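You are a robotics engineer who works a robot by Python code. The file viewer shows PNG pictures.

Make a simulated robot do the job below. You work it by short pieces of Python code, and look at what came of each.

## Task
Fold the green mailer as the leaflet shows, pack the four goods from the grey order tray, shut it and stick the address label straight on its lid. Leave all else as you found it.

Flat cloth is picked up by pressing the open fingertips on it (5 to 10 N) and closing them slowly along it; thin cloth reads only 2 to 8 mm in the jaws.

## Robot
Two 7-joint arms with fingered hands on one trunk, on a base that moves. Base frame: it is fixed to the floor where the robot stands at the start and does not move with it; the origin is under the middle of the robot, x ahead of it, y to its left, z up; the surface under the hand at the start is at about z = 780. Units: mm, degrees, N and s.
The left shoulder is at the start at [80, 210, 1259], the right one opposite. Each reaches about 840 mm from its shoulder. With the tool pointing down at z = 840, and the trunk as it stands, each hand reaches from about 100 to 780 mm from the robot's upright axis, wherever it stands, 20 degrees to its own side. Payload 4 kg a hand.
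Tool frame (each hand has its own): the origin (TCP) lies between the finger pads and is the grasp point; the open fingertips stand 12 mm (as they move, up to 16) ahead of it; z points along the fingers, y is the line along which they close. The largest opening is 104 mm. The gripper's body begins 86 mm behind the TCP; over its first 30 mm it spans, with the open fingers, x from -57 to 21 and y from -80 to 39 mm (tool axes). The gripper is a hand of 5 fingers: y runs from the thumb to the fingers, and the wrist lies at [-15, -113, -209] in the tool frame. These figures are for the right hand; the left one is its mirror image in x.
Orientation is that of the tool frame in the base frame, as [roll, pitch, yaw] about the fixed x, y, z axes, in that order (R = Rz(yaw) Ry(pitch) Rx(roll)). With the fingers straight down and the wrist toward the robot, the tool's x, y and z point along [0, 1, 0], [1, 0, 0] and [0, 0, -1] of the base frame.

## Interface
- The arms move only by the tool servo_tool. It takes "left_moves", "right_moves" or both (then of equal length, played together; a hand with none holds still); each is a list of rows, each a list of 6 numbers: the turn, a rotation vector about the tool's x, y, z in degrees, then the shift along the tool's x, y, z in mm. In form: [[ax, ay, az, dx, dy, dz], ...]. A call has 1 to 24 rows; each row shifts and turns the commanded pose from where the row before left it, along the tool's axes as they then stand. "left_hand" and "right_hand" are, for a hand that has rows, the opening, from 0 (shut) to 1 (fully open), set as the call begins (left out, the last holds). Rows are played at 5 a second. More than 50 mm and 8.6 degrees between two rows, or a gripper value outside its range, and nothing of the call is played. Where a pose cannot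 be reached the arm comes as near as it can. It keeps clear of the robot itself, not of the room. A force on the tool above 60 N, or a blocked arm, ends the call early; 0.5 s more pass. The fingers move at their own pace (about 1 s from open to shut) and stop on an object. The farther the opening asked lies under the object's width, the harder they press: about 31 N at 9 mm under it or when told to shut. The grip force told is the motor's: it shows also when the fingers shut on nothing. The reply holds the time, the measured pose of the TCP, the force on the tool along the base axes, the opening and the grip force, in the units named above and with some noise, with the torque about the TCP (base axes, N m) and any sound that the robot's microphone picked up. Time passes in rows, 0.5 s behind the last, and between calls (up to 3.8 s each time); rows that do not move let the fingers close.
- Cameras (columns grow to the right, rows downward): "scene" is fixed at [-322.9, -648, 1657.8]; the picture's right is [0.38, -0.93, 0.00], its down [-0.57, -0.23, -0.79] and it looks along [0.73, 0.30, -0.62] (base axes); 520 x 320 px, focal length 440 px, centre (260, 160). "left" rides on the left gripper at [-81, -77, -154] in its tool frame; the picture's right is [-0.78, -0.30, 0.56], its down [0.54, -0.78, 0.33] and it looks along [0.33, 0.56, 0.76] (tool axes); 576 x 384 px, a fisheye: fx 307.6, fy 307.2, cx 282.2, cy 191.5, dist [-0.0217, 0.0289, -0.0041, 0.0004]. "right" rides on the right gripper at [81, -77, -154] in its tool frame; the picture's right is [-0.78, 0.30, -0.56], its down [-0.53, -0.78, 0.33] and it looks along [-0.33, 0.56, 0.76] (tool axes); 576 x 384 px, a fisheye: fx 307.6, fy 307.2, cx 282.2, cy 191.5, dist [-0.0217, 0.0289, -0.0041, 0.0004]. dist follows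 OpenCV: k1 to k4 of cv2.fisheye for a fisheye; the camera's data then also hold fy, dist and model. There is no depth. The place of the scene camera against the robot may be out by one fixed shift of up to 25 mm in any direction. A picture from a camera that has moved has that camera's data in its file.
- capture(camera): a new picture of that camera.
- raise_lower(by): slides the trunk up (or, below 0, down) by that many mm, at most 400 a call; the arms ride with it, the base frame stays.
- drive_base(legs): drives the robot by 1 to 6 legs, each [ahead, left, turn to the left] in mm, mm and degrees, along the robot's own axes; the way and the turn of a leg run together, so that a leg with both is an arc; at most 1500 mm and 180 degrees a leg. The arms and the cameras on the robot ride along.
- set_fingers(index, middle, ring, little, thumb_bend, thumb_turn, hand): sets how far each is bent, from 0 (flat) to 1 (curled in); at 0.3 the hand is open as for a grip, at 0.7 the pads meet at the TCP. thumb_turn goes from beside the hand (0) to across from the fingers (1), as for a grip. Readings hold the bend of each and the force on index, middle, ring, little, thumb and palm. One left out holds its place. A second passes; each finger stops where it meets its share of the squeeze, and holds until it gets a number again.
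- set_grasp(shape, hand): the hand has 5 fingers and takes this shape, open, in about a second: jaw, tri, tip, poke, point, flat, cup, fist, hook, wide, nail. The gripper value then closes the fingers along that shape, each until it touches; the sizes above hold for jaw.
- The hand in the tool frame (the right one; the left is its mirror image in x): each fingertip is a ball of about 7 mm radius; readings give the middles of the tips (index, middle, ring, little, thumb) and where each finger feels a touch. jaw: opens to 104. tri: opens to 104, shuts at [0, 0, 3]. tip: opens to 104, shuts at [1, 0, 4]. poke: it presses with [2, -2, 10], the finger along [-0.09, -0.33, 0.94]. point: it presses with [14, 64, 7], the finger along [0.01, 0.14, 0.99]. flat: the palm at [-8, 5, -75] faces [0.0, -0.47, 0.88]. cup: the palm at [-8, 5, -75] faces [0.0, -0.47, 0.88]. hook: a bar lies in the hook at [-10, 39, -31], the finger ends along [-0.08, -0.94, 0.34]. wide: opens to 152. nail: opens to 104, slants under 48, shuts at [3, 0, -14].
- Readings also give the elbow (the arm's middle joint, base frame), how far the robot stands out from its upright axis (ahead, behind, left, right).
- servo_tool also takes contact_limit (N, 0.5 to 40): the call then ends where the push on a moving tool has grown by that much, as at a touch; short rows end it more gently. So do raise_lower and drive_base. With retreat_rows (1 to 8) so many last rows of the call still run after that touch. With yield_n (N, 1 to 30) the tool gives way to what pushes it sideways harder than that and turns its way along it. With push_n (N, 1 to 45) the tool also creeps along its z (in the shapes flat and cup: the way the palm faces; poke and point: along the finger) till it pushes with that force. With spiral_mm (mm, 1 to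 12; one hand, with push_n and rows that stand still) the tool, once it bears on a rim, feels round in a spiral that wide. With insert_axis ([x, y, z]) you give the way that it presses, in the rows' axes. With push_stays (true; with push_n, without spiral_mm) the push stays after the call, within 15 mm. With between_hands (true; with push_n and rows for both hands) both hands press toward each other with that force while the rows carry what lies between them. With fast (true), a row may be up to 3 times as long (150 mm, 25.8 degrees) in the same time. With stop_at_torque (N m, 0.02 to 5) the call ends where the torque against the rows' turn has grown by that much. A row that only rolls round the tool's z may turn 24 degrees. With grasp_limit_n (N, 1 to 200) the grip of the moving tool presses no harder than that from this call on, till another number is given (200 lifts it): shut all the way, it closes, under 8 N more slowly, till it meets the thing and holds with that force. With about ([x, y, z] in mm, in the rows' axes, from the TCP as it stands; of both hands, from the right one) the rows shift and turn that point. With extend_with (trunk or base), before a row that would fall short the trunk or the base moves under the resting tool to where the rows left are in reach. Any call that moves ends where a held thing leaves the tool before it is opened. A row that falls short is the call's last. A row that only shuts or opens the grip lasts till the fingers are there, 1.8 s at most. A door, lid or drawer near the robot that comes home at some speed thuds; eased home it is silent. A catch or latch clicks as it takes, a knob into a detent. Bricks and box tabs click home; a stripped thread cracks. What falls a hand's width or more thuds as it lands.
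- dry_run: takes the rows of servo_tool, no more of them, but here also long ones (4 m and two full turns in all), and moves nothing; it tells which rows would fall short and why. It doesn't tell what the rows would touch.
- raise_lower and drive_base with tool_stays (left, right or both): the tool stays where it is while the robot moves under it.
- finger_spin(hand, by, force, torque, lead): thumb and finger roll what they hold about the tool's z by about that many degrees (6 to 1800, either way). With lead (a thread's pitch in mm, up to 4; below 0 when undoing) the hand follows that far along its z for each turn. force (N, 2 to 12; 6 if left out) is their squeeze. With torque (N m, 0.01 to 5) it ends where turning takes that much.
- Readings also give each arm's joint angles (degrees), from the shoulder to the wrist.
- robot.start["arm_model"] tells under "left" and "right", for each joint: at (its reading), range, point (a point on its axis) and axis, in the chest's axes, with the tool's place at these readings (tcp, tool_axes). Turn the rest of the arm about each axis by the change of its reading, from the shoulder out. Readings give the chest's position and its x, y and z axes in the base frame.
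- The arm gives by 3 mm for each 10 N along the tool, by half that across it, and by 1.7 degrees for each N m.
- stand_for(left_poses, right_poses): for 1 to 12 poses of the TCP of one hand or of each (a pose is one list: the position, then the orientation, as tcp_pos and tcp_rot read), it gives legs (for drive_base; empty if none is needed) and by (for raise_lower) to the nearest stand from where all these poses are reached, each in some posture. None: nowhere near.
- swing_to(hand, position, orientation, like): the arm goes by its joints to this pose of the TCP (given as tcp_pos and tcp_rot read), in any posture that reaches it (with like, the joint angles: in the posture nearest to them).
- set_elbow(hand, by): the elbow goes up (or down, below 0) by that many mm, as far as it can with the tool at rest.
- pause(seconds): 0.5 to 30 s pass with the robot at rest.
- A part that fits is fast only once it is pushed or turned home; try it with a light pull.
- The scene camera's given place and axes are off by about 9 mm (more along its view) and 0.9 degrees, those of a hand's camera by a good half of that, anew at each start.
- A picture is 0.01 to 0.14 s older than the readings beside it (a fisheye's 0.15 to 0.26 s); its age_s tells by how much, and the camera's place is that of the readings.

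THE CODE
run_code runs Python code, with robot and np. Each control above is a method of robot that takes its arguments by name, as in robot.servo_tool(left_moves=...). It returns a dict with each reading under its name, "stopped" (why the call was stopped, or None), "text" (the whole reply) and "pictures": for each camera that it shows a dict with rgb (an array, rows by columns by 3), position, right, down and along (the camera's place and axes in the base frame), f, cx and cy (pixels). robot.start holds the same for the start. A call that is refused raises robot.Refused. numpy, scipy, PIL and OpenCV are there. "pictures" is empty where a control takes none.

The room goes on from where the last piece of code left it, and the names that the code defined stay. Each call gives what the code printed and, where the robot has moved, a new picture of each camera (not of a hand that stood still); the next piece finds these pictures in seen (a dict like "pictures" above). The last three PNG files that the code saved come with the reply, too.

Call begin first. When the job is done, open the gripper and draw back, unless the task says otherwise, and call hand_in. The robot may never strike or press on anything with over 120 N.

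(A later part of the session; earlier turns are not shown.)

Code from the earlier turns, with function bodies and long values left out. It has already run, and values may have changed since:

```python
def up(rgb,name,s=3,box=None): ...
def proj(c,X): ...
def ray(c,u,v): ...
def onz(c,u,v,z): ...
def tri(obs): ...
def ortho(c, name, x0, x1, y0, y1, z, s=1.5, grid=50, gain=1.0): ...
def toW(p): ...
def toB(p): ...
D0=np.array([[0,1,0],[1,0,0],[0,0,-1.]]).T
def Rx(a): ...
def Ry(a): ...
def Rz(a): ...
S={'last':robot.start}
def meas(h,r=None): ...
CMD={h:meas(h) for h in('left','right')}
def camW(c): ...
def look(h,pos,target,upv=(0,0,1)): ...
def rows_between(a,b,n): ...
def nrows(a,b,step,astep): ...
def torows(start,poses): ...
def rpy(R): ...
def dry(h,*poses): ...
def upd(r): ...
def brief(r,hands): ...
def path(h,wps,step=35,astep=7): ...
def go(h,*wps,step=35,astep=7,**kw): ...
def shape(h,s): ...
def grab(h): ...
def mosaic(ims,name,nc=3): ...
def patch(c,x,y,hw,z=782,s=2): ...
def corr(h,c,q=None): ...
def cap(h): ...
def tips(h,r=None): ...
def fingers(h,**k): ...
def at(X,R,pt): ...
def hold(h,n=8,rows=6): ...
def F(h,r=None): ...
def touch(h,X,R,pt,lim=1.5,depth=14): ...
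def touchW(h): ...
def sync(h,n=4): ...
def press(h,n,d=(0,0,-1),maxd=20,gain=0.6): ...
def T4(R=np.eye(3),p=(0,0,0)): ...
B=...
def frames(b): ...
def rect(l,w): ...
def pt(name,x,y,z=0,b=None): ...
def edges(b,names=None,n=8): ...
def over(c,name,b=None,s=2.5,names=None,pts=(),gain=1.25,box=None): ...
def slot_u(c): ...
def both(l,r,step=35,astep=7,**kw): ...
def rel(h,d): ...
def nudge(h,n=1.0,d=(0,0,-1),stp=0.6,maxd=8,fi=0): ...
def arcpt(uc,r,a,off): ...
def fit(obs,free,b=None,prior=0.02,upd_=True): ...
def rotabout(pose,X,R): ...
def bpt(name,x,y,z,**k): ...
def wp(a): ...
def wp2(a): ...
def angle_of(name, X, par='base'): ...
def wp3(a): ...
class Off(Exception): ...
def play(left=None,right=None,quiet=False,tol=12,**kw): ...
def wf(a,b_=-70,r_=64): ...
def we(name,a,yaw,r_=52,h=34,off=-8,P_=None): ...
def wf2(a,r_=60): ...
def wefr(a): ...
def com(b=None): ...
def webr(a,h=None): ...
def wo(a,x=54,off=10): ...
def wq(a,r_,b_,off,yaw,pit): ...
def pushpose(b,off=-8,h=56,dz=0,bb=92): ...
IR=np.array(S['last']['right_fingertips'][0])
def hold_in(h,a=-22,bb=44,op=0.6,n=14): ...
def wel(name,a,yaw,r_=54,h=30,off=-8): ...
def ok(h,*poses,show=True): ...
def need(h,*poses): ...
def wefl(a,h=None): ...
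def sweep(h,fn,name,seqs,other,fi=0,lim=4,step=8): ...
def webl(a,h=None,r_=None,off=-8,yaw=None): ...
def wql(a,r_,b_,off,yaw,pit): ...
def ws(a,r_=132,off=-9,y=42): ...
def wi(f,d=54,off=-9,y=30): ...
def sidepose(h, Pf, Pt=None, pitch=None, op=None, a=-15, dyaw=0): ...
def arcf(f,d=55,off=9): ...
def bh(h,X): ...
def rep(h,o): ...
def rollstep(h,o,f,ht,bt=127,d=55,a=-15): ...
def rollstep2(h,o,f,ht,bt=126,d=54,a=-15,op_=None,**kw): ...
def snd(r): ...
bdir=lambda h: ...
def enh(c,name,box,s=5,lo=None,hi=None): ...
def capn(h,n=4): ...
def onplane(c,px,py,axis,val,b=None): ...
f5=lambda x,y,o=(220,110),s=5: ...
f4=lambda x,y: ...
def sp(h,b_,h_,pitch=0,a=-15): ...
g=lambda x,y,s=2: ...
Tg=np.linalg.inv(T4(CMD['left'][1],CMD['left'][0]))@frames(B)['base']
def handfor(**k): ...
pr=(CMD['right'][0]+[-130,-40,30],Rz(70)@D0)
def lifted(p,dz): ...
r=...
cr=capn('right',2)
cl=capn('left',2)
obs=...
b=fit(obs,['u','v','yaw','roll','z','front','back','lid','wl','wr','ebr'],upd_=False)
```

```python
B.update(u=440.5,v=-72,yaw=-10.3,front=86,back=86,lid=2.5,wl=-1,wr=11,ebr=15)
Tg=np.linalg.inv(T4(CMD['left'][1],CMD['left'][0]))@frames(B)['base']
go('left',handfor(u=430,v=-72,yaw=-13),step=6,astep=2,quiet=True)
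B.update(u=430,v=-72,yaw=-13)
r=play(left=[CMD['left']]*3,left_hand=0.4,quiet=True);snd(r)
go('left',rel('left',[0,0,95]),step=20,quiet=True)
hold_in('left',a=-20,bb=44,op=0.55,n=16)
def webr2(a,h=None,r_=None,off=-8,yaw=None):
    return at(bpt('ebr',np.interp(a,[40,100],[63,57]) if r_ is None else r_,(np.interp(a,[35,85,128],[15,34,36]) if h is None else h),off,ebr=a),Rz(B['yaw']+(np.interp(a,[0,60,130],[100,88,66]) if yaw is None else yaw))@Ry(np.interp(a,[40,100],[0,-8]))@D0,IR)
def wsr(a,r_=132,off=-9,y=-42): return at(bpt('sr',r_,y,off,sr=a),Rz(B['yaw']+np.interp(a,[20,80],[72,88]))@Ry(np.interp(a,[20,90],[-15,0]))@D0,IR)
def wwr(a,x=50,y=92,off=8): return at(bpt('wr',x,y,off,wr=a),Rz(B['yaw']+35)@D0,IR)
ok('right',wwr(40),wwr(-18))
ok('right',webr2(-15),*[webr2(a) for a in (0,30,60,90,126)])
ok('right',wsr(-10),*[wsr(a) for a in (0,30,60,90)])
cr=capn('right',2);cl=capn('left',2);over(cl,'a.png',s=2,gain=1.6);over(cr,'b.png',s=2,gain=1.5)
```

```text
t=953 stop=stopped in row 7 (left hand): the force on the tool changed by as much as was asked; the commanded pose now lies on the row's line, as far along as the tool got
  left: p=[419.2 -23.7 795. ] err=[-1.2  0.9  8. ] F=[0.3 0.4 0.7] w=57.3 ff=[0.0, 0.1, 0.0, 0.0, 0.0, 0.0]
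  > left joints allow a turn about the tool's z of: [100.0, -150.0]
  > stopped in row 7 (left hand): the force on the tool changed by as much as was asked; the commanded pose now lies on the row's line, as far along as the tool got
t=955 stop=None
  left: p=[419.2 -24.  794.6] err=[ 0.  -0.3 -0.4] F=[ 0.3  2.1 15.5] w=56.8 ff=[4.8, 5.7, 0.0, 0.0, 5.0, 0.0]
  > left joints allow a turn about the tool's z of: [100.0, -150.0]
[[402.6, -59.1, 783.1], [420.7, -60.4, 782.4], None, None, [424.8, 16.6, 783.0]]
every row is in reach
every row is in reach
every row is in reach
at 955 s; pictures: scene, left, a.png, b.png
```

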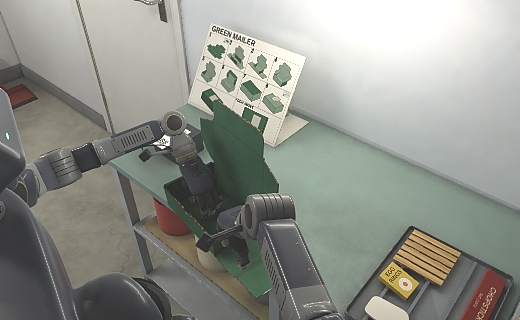

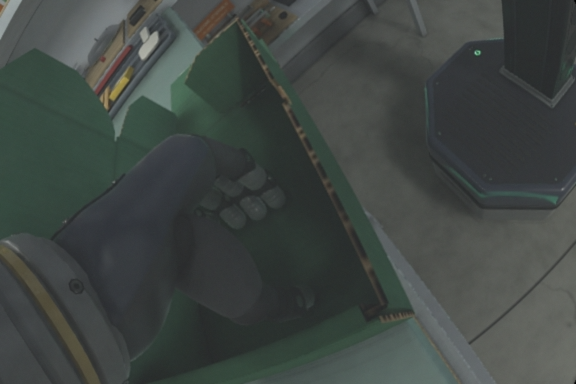

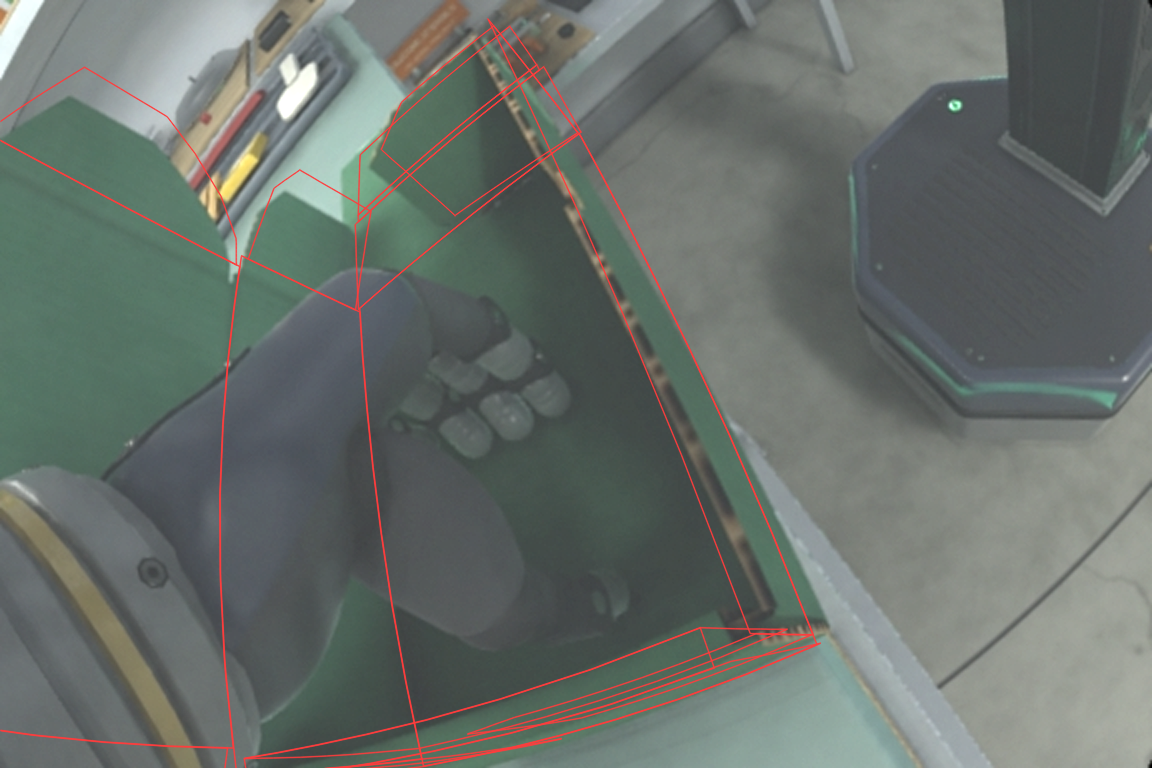

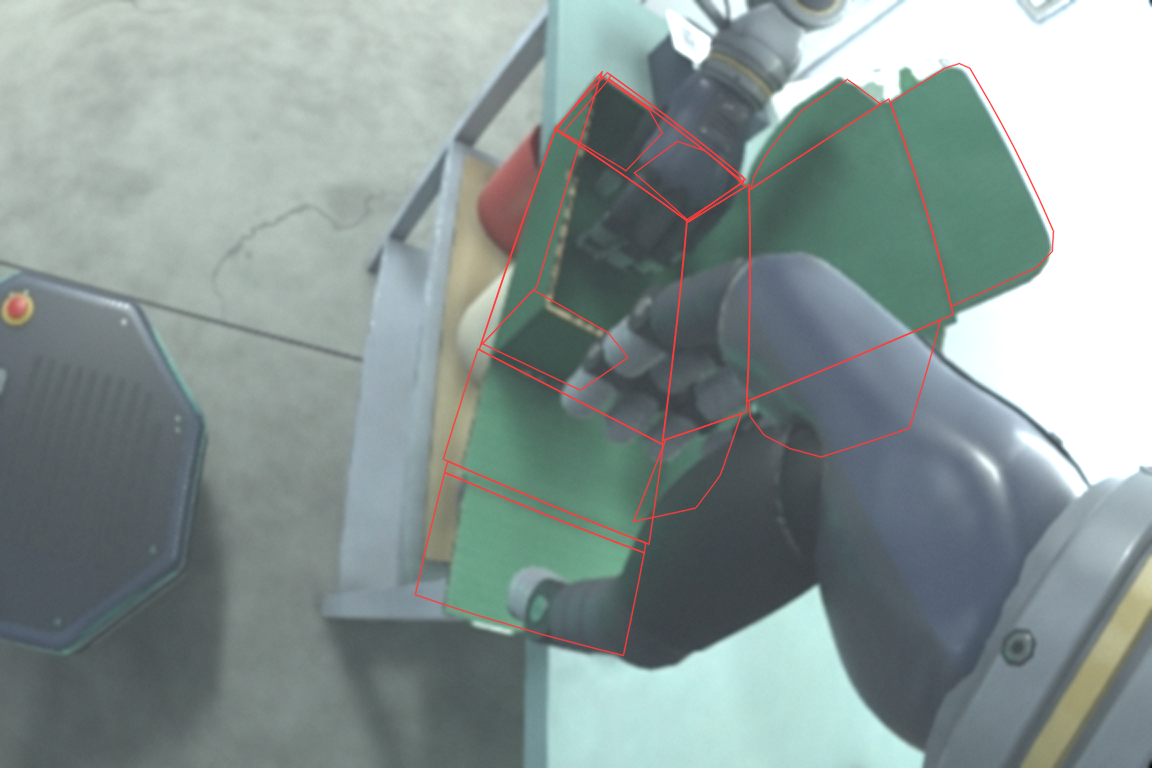

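```python
obs=[(cr,'base',-77,-117.5,*g(490,360)),(cr,'front',76,114.5,*g(549,305)),(cr,'front',76,-114.5,*g(599,80)),(cr,'ir',71,-71,*g(443,610)),(cr,'lid',149,106.5,*g(876,102)),(cr,'wl',65,-119,*g(840,78)),
(cl,'base',-77,118.7,*g(830,627)),(cl,'front',76,114.5,*g(476,36)),(cl,'front',76,-114.5,*g(768,610)),(cl,'wr',65,119,*g(70,97)),(cl,'ebr',72,57,*g(286,190)),(cl,'back',76,-114.5,*g(233,281))]
b=fit(obs,['u','v','yaw','z','front','back','lid','wl','wr','ebr'],upd_=False)
B.update(b);B['z']=782
shape('right','point');fingers('right',index=0.03)
print(S['last']['right_fingertips'][0])
go('right',(wwr(60)[0]+[-30,0,20],wwr(60)[1]),quiet=True);print(sync('right',2))
go('right',wwr(45),quiet=True)
sweep('right',wwr,'wr',[[20,10],[0],[-8],[-16]],'left')
cl=capn('left',1);cr=capn('right',1);over(cl,'a.png',s=1.6,gain=1.6);over(cr,'b.png',s=1.6,gain=1.3)
```

```text
{'u': 433.6, 'v': -71.2, 'yaw': -9.8, 'z': 778.6, 'front': 85.9, 'back': 84.3, 'lid': 2.2, 'wl': 0.2, 'wr': 15.3, 'ebr': 16.9} res [-1.  1. -1. -2. -2. -3.  0. -1.  5. -1.  1. -1.  0.  3. -1.  0. -1. -1.  1.  0.  1.  1.  0.  0.]
[10.5, 93.0, -21.1]
[-1.   1.9 -2.3]
10 [0.3, 0.0, 0.0, 0.0, 0.1, 0.1] [(9.5, 47.0, 91.1)] [-0.4  0.7  0.4] [ 0.   1.2 16.9]
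0 [0.0, 0.1, 0.0, 0.0, 0.0, 0.0] [] [-0.8  0.4  0.6] [-1.6  0.6 16.6]
-8 [0.0, 0.0, 0.1, 0.0, 0.1, 0.1] [] [-0.8 -0.3  0. ] [ 0.2  0.6 14.9]
-16 [0.8, 0.1, 0.0, 0.0, 0.1, 0.1] [(-5.0, 50.6, 81.4)] [-0.4  0.6 -1.6] [-0.3  0.2 16.2]
at 969 s; pictures: scene, right, a.png, b.png
```

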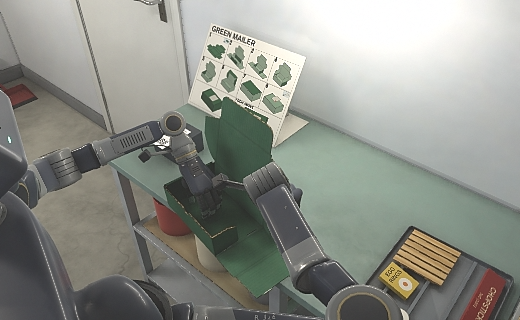

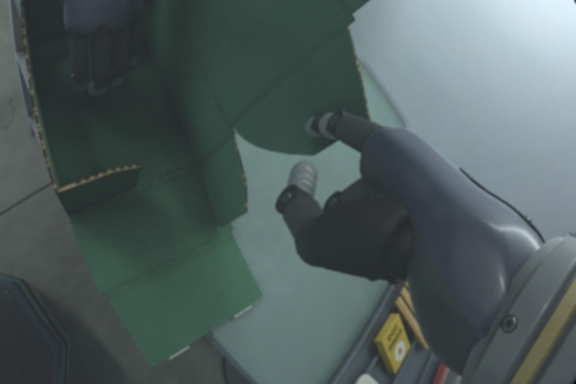

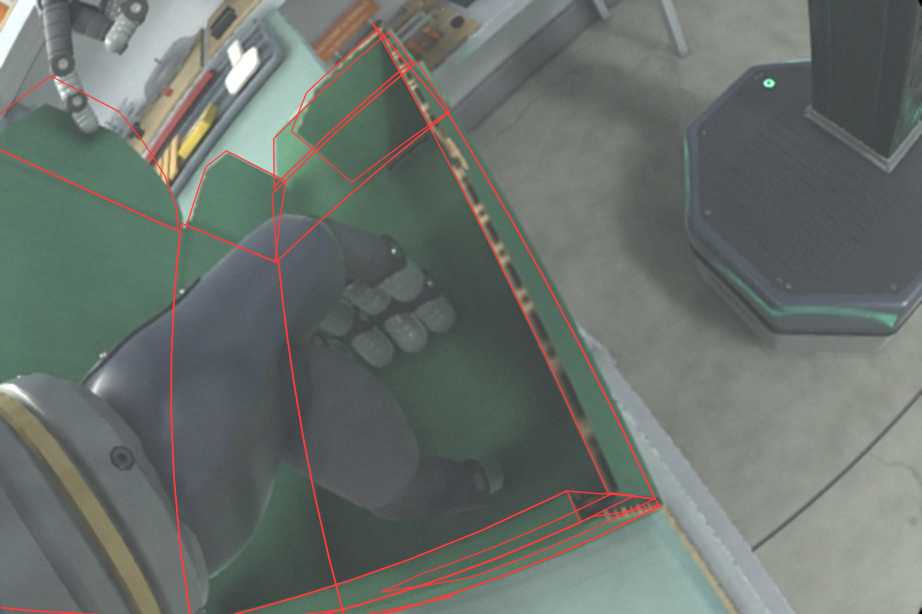

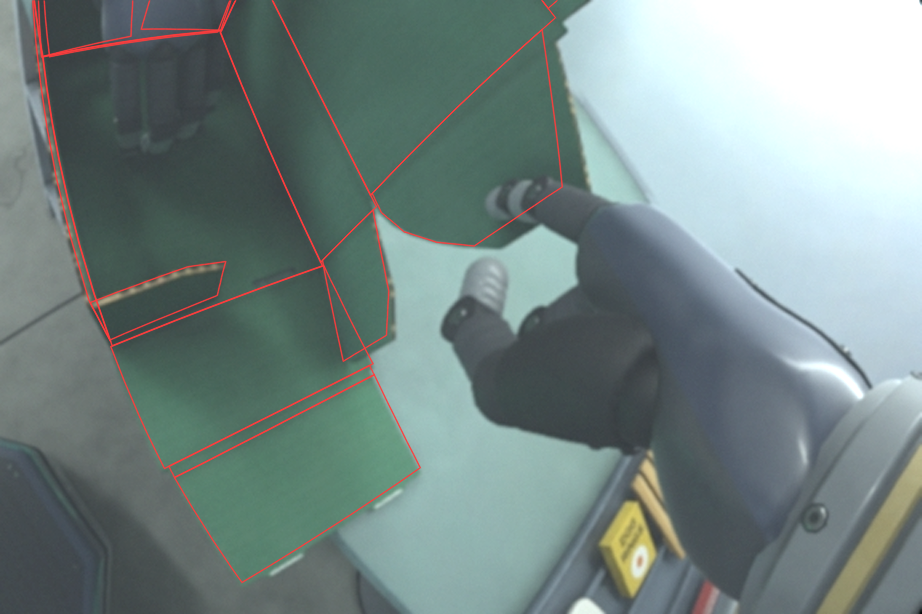

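```python
go('right',wwr(10),wwr(45),step=12,quiet=True)
cl=capn('left',2);cr=capn('right',2);over(cl,'a.png',s=2,gain=1.6);over(cr,'b.png',s=2,gain=1.3)
```

```text
at 971 s; pictures: scene, right, a.png, b.png
```

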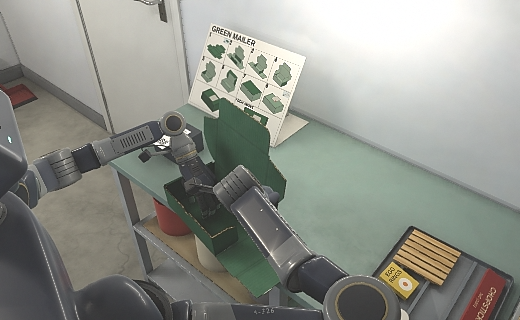

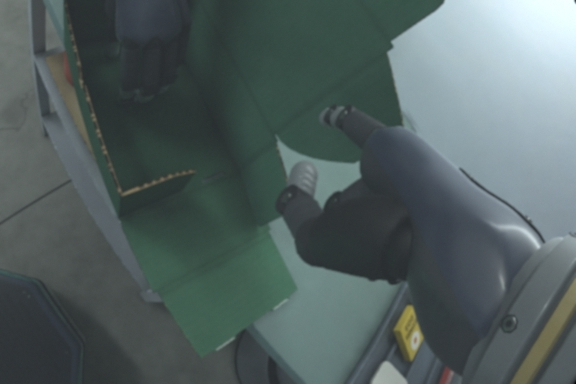

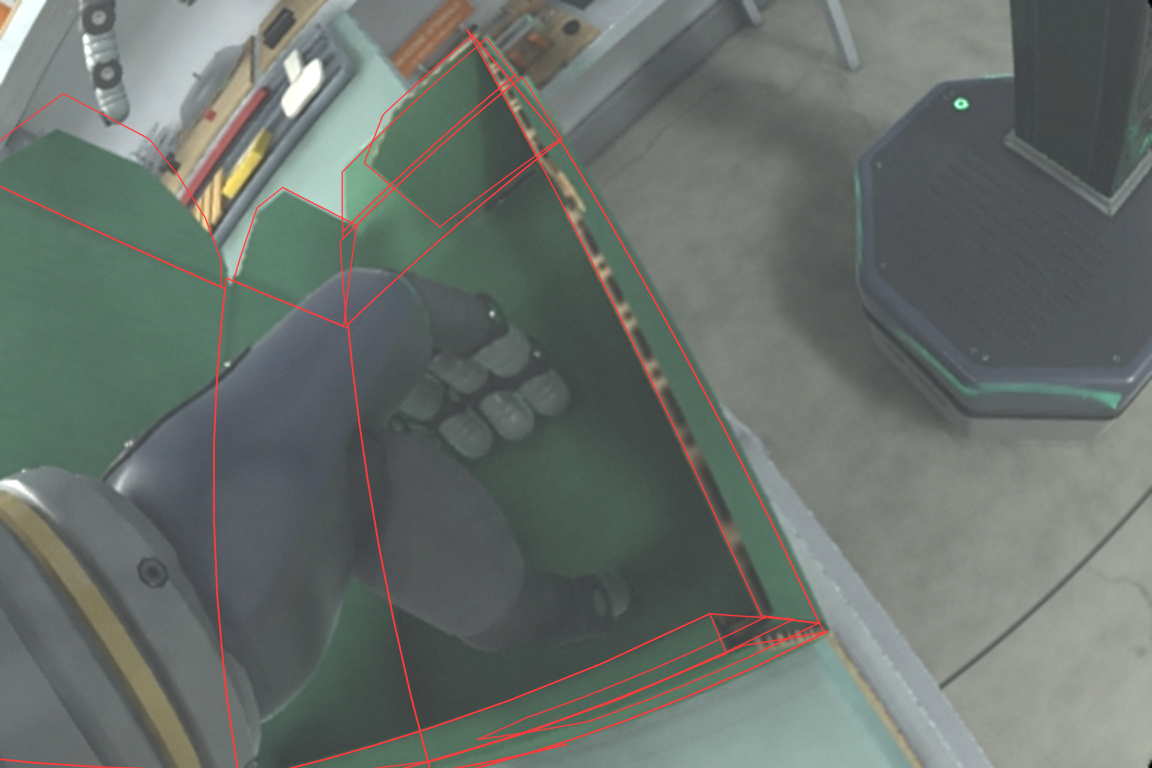

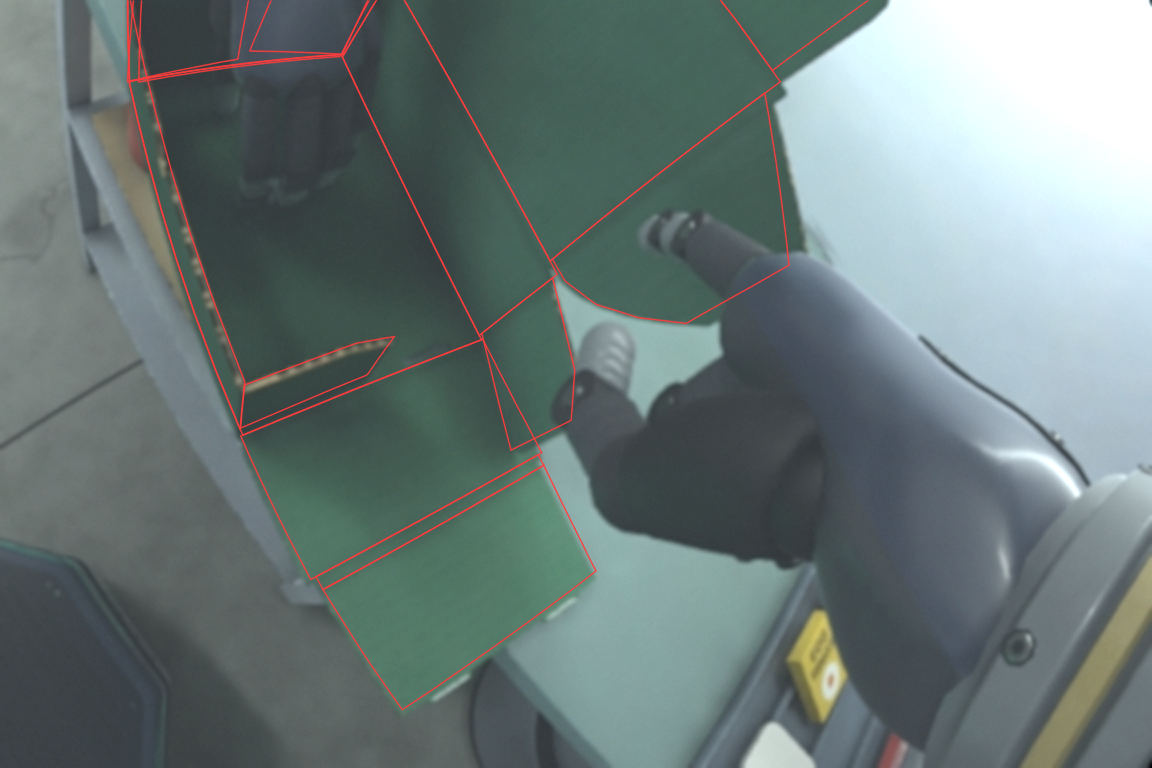

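```python
obs=[(cr,'wr',65,66,*g(712,323)),(cl,'wr',65,119,*g(58,130)),(cr,'lid',149,-106.5,*g(785,93)),(cr,'back',76,-114.5,*g(556,275)),(cl,'back',76,-114.5,*g(231,283)),(cl,'ebr',72,57,*g(284,190)),(cr,'ebr',72,3,*g(515,455))]
b=fit(obs,['back','lid','wr','ebr'],b=dict(B,z=779),upd_=False)
B.update(b);B['z']=782
print([bh('left',pt('wr',65,y)) for y in (66,119)],bh('left',pt('wr',15,6)))
p1=webr2(-25,h=15,r_=66,yaw=100)
pA=(p1[0]+Rz(B['yaw'])@[0,-70,130],p1[1]);pB=(p1[0]+Rz(B['yaw'])@[0,-70,8],p1[1])
print(pA[0],p1[0]); pm=(CMD['right'][0]+Rz(B['yaw'])@[-20,-120,0],Rz(60)@D0)
need('right',pm,pA,pB,p1)
print('wrist',p1[0]+p1[1]@[-15,-113,-209])
```

```text
{'back': 83.3, 'lid': -1.1, 'wr': 3.8, 'ebr': 15.3} res [-3. -2. -2.  0. -0. -2. -0.  1. -1. -1. -0.  1. -2. -2.]
[[89.5, -171.4, 141.5], [96.6, -171.4, 194.0]] [84.6, -121.5, 81.6]
[ 514.8 -421.6  902.3] [ 526.7 -352.7  772.3]
every row is in reach
wrist [ 542.1 -465.6  981.3]
at 971 s; pictures: scene
```

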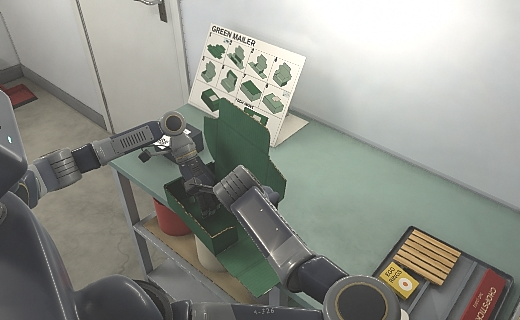

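```python
print(S['last']['right_fingertips'])
p1=webr2(-12,h=18,r_=63,yaw=100)
pA=(p1[0]+Rz(B['yaw'])@[0,-60,130],p1[1]);pB=(p1[0]+Rz(B['yaw'])@[0,-60,10],p1[1])
go('right',pm,pA,quiet=True);print(sync('right',2))
go('right',pB,step=25,quiet=True,contact_limit=4);go('right',p1,step=15,quiet=True,contact_limit=4)
print(tips('right'))
sweep('right',webr2,'ebr',[[10,20],[30],[40],[55],[70]],'left',lim=4)
B['ebr']=70
cl=capn('left',1);cr=capn('right',1);over(cl,'a.png',s=1.6,gain=1.6);over(cr,'b.png',s=1.6,gain=1.3)
```

```text
[[11.0, 92.9, -21.4], [-9.0, -7.3, -56.7], [-25.6, -8.8, -62.6], [-37.3, -10.5, -67.2], [17.5, 30.6, -25.7]]
[ 0.7 -0.4  0.4]
[[ 501.4 -259.7  799.1]
 [ 522.  -359.8  834.4]
 [ 538.6 -361.2  840.3]
 [ 550.3 -362.8  844.8]
 [ 495.2 -322.   803.4]]
20 [0.1, 0.0, 0.0, 0.0, 0.1, 0.0] [] [0.4 0.9 0.2] [-0.3  0.6 16.1]
30 [0.2, 0.0, 0.0, 0.0, 0.1, 0.0] [] [ 0.5  0.1 -0.2] [-0.9  1.2 18.7]
40 [0.2, 0.1, 0.0, 0.0, 0.0, 0.1] [] [0.3 0.4 0.2] [-0.3  1.3 16.2]
55 [0.3, 0.0, 0.1, 0.0, 0.0, 0.1] [(52.5, 61.7, 18.5)] [ 1.3 -0.2  1.1] [-0.9  1.4 15.9]
70 [0.7, 0.1, 0.1, 0.0, 0.1, 0.0] [(71.7, 51.6, 38.7)] [-0.7 -0.8 -0.7] [-1.   0.9 17. ]
at 992 s; pictures: scene, right, a.png, b.png
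```

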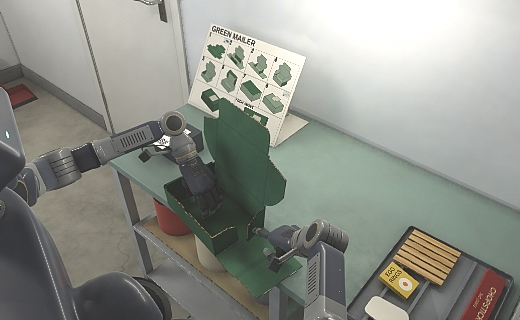

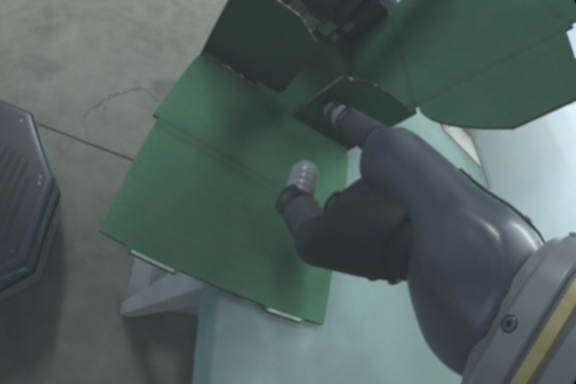

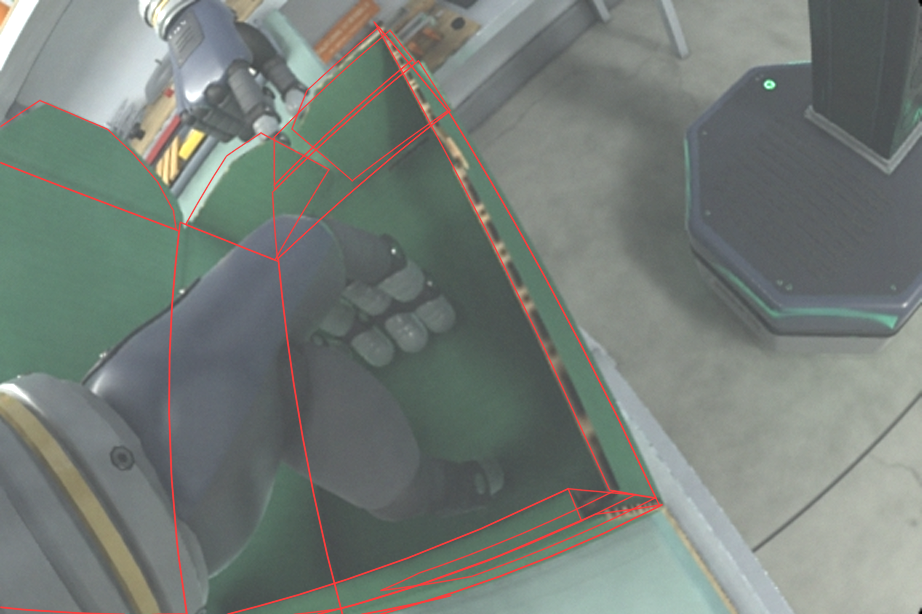

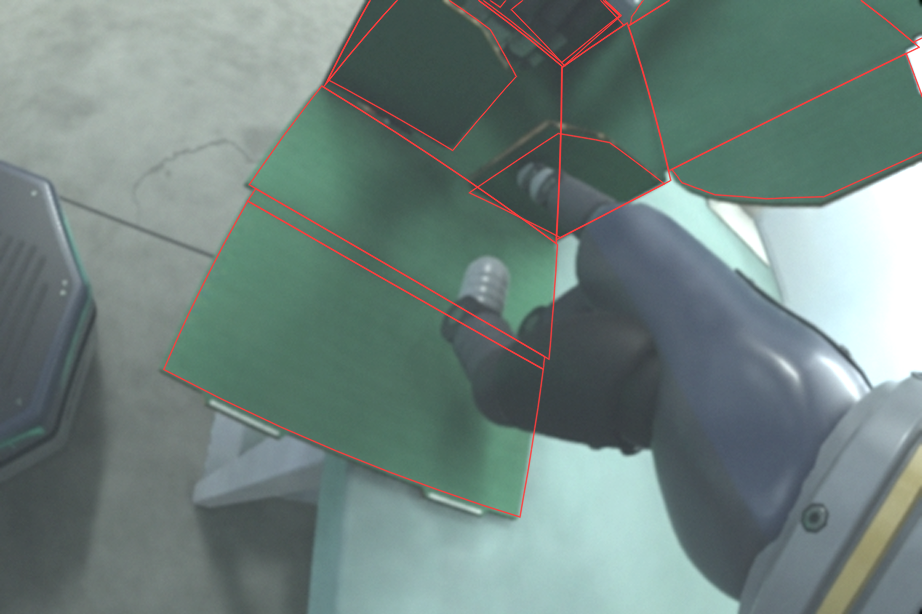

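```python
sweep('right',webr2,'ebr',[[85],[100],[112],[123]],'left',lim=4)
cl1=capn('left',1)
go('right',webr2(110),webr2(95),webr2(80),step=10,quiet=True)
p=webr2(75);go('right',(p[0]+Rz(B['yaw'])@[-10,-50,25],p[1]),step=15,quiet=True)
B['ebr']=88
cl=capn('left',2);cr=capn('right',2);over(cl,'a.png',s=2,gain=1.6);over(cr,'b.png',s=2,gain=1.5)
```

```text
85 [0.6, 0.0, 0.1, 0.0, 0.1, 0.0] [(90.0, 71.1, 39.7)] [-0.5 -0.9  0.1] [-1.7  1.9 14.6]
100 [0.9, 0.0, 0.1, 0.0, 0.1, 0.0] [(101.6, 48.5, 43.9)] [-0.3 -0.4  0. ] [-0.2  1.8 16.1]
112 [0.6, 0.0, 0.0, 0.0, 0.0, 0.1] [(112.0, 65.4, 40.5)] [-0.3 -0.1  1.1] [ 0.5  1.2 15.6]
123 [1.2, 0.0, 0.0, 0.0, 0.1, 0.1] [(126.5, 57.1, 49.6)] [-0.5 -1.8 -0.8] [ 0.   1.5 15.2]
at 1002 s; pictures: scene, right, a.png, b.png
```

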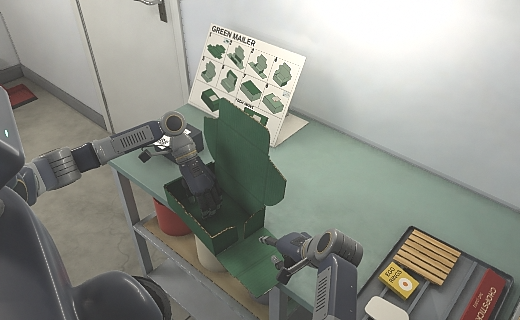

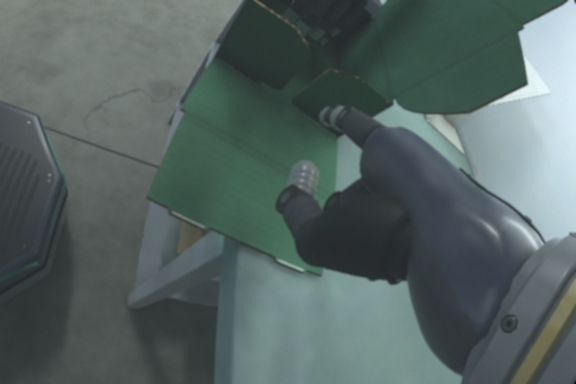

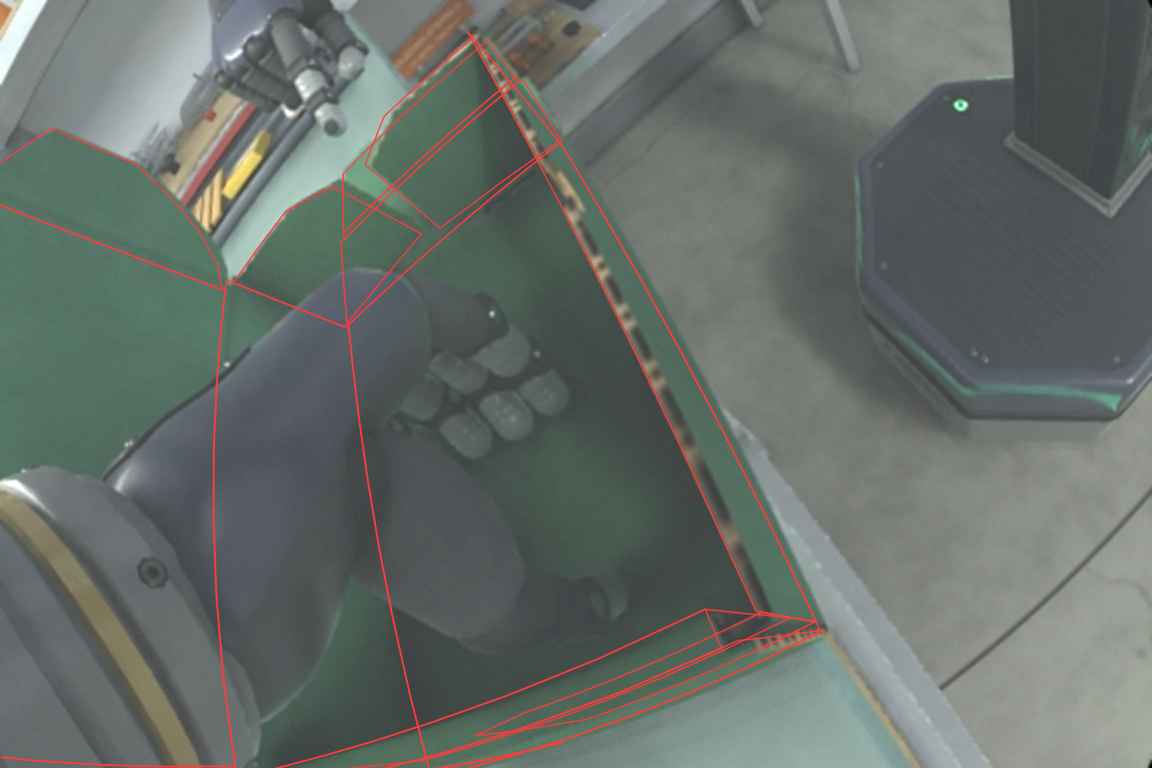

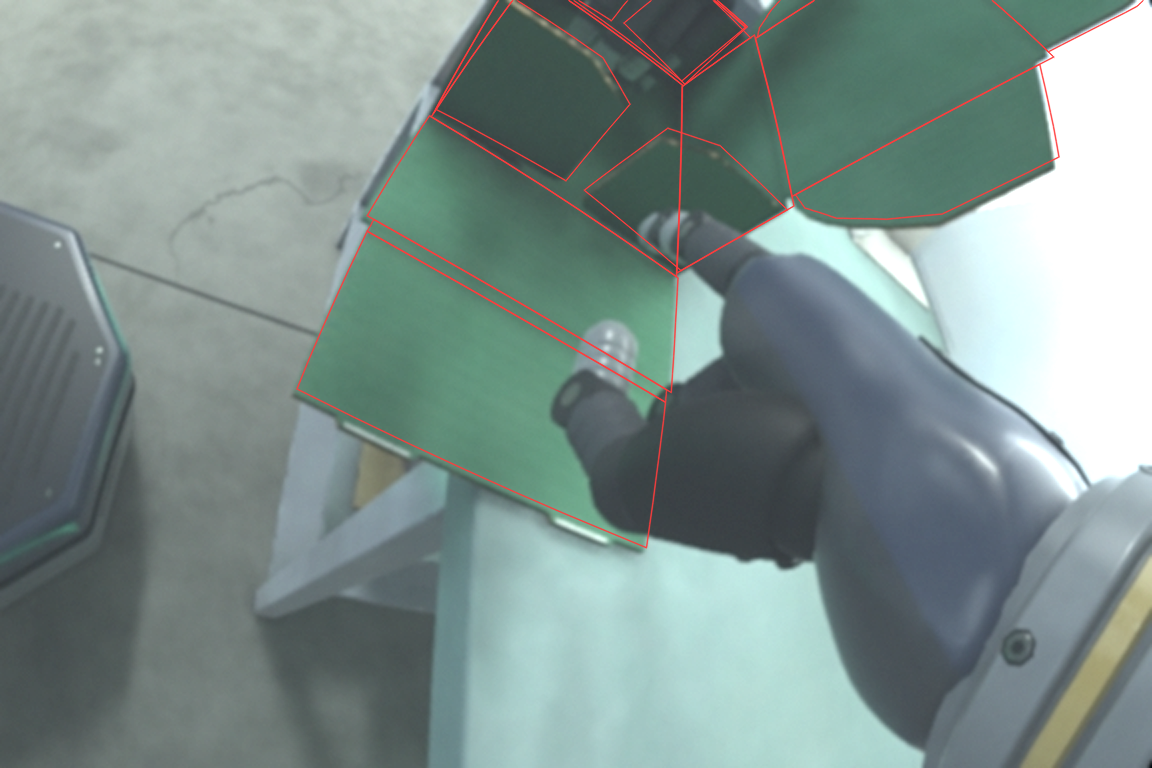

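```python
B['ebr']=87
def wsr(a,r_=132,off=-9,y=None): return at(bpt('sr',r_,-np.interp(a,[10,60],[48,35]) if y is None else y,off,sr=a),Rz(B['yaw']+np.interp(a,[15,80],[68,88]))@Ry(np.interp(a,[20,90],[-15,0]))@D0,IR)
q0=wsr(0,195,60);q1=wsr(0,195,-18);q2=wsr(0,132,-18)
print(pt('sr',195,-48,-18),pt('sr',132,-48,-18))
need('right',q0,q1,q2,*[wsr(a) for a in (0,30,60,90)])
go('right',(CMD['right'][0]+Rz(B['yaw'])@[-20,-60,40],CMD['right'][1]),q0,quiet=True);print(sync('right',2))
go('right',q1,step=15,quiet=True,contact_limit=4);print(tips('right'))
if not S['last']['stopped']: go('right',q2,step=12,quiet=True,contact_limit=3)
print(tips('right')[0],S['last']['right_finger forces'])
cr=capn('right',1);over(cr,'b.png',s=1.6,gain=1.5)
```

```text
[ 333.2 -371.   764. ] [ 343.9 -308.9  764. ]
every row is in reach
[ 0.1 -1.4 -0.1]
[[ 332.4 -369.2  765.3]
 [ 292.4 -471.   773.4]
 [ 305.  -482.3  778.7]
 [ 313.4 -490.8  782.8]
 [ 293.6 -419.1  753.2]]
[ 343.9 -307.9  762.9] [0.2, 0.1, 0.0, 0.1, 0.0, 0.0]
at 1011 s; pictures: scene, right, b.png
```

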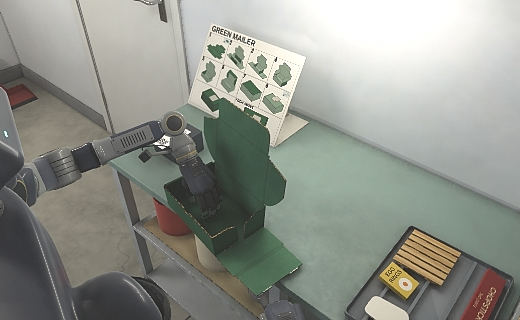

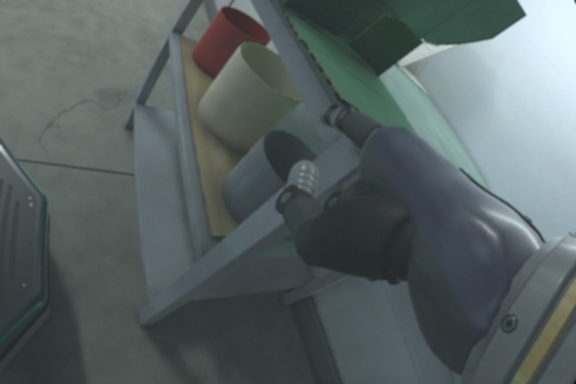

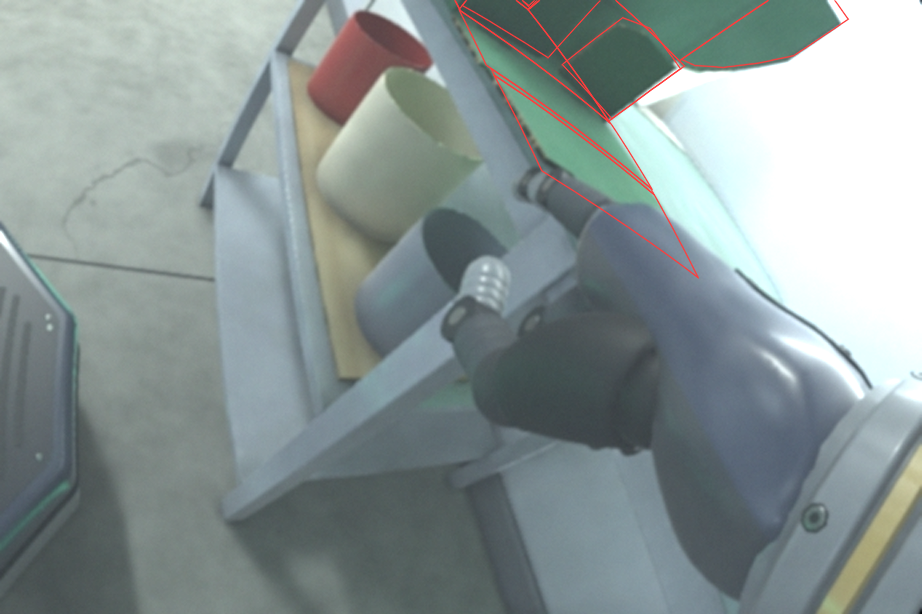

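```python
sweep('right',wsr,'sr',[[0,8],[16,24],[32,40],[50,60]],'left',lim=4)
B['sr']=60
cl=capn('left',1);cr=capn('right',1);over(cl,'a.png',s=1.6,gain=1.6);over(cr,'b.png',s=1.6,gain=1.3)
```

```text
8 [0.4, 0.0, 0.0, 0.0, 0.0, 0.0] [(11.3, 155.3, -60.8)] [ 0.4  0.  -0.5] [-1.4  1.4 16.4]
24 [1.1, 0.0, 0.0, 0.1, 0.0, 0.1] [(26.1, 125.6, -54.6)] [-0.1 -0.8 -0.8] [ 0.7 -0.9 15.5]
40 [0.8, 0.1, 0.1, 0.0, 0.0, 0.1] [(37.1, 147.1, -49.1)] [-0.5 -0.2  0. ] [ 0.1  0.3 14.6]
60 [0.8, 0.0, 0.0, 0.1, 0.0, 0.1] [(62.7, 135.7, -28.0)] [-0.5 -1.1 -0.4] [ 0.3  0.9 14.8]
at 1021 s; pictures: scene, right, a.png, b.png
```

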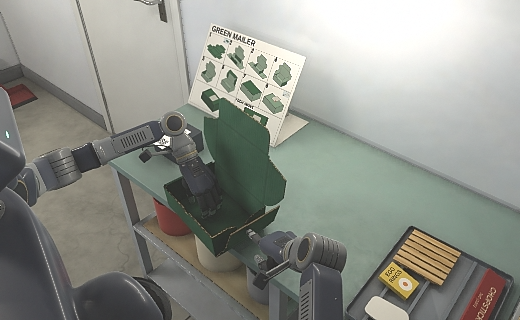

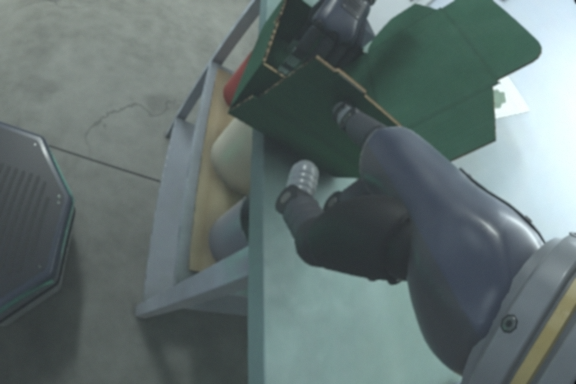

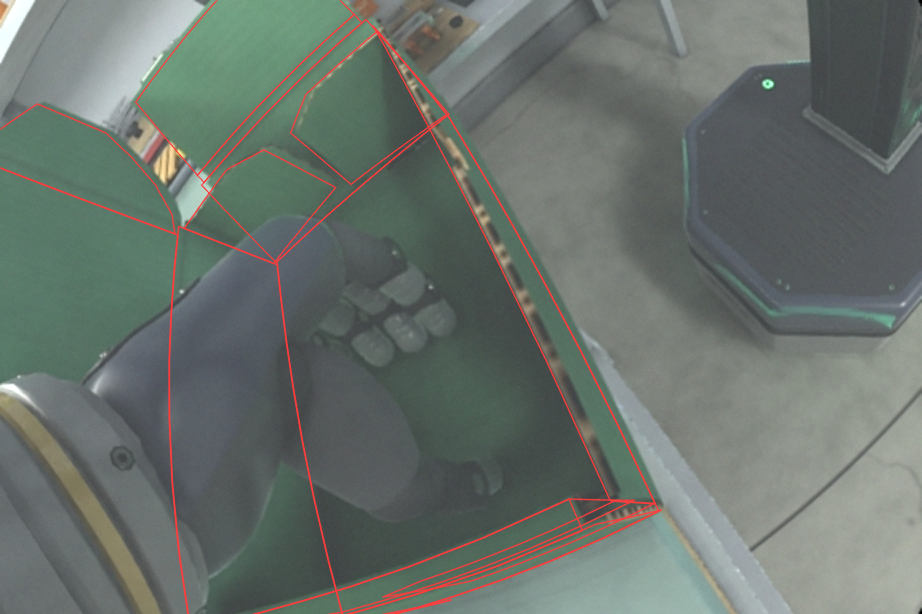

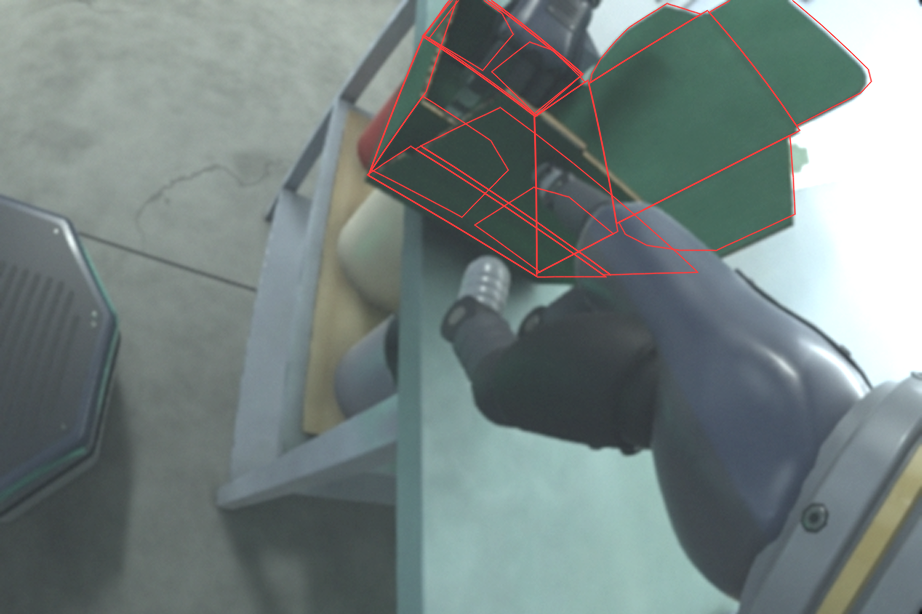

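```python
def wir(f,d=54,off=-9,y=-30): return at(bpt('ir',d,y,off,sr=90,ir=f),Rz(B['yaw']+88)@Ry(np.interp(f,[20,95],[0,28]))@D0,IR)
need('right',wsr(75),wsr(88),wir(20),wir(50),wir(90))
sweep('right',wsr,'sr',[[70,78],[86]],'left',lim=4)
for seq in [[5,15],[25,35],[50,60],[75,88]]:
    go('right',*[wir(f) for f in seq],step=8,astep=4,quiet=True);print(seq[-1],end='');r=rep('right','left')
    if max(r['right_finger forces'])>5: break
B['sr']=90;B['ir']=seq[-1]
cl=capn('left',1);cr=capn('right',1);over(cl,'a.png',s=1.6,gain=1.6);over(cr,'b.png',s=1.6,gain=1.3)
```

```text
every row is in reach
78 [0.6, 0.0, 0.0, 0.0, 0.0, 0.0] [(79.2, 132.7, -37.1)] [ 0.5 -0.3 -1.1] [ 0.1 -0.3 15.5]
86 [0.6, 0.0, 0.1, 0.0, 0.0, 0.1] [(88.2, 138.2, -32.8)] [-0.2 -0.9  0.1] [ 0.1  0.1 14.7]
15 ff [1.0, 0.0, 0.0, 0.1, 0.0, 0.0] w 55.2 touch [[-35.6, 97.7, 149.6], None, None, None, None] F [-0.7 -0.9  0.5] [ 1.3  0.2 15.5]
35 ff [1.7, 0.0, 0.0, 0.0, 0.1, 0.0] w 49.4 touch [[-31.9, 83.3, 132.7], None, None, None, None] F [ 1.  -1.7 -0.5] [ 0.6  0.4 15. ]
60 ff [1.4, 0.0, 0.0, 0.0, 0.0, 0.0] w 53.2 touch [[-38.6, 60.1, 120.5], None, None, None, None] F [-0.9 -0.3  1.3] [ 0.8  0.4 14.7]
88 ff [1.8, 0.0, 0.1, 0.0, 0.1, 0.0] w 42.4 touch [[-33.1, 62.7, 84.0], None, None, None, None] F [ 0.5 -0.6  1.6] [-0.2  0.3 16.1]
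at 1033 s; pictures: scene, right, a.png, b.png
```

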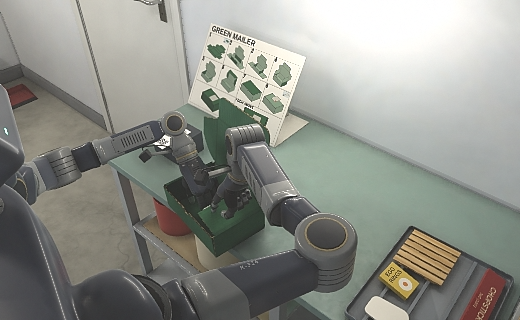

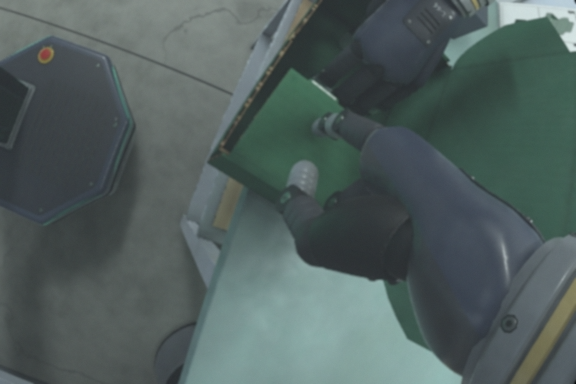

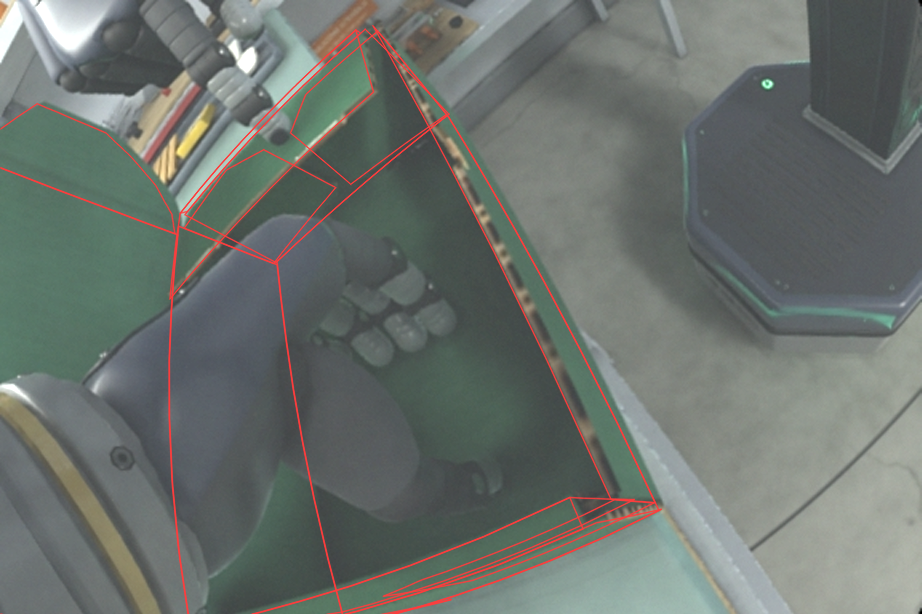

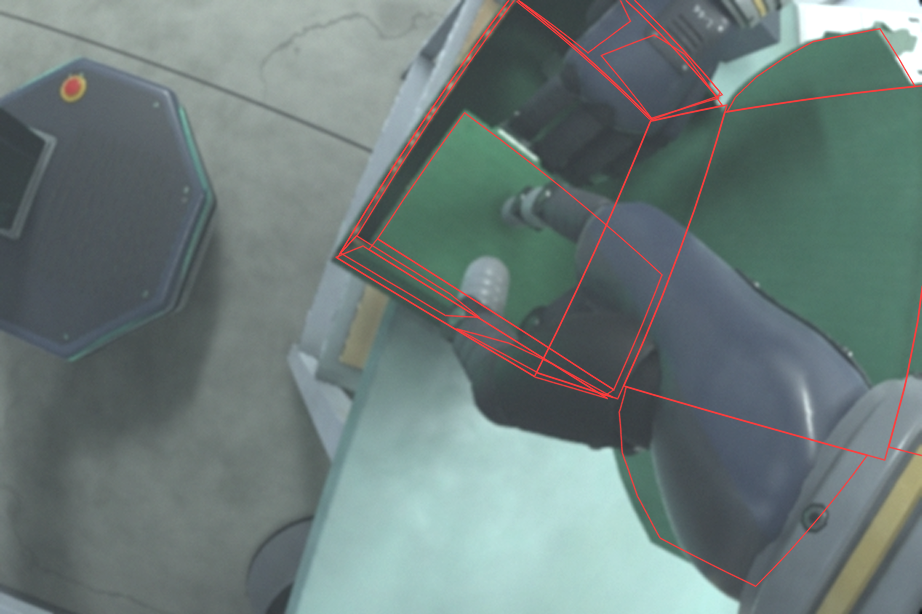

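```python
go('right',*[wir(f) for f in (70,50,30,10)],wsr(80),wsr(70,138),wsr(58,140),step=15,quiet=True)
p0=sidepose('right',(195,128),pitch=23,op=0.6)[0]
pz=(CMD['right'][0]+Rz(B['yaw'])@[0,-60,20],CMD['right'][1])
go('right',pz,quiet=True)
shape('right','jaw')
ps=[sidepose('right',P_,pitch=23,op=0.6)[0] for P_ in [(125,134),arcf(30),arcf(50),arcf(70),arcf(90),arcf(110)]]
need('right',p0,*ps,sp('right',110,20,-7,a=-10))
play(right=[CMD['right']]*3,right_hand=0.6,grasp_limit_n=8,quiet=True)
go('right',p0,quiet=True);print(sync('right',2));go('right',p0,quiet=True)
B['sr']=58;B['ir']=50
print([bh('right',x) for x in tips('right')])
cl=capn('left',1);cr=capn('right',1);over(cl,'a.png',s=1.6,gain=1.6);over(cr,'b.png',s=1.6,gain=1.3)
```

```text
every row is in reach
[ 0.6 -1.9  0.3]
[[-22.3, 192.8, 128.0], [-6.8, 191.9, 128.5], [10.0, 194.5, 131.6], [25.3, 196.3, 142.9], [-17.8, 264.5, 98.6]]
at 1044 s; pictures: scene, right, a.png, b.png
```

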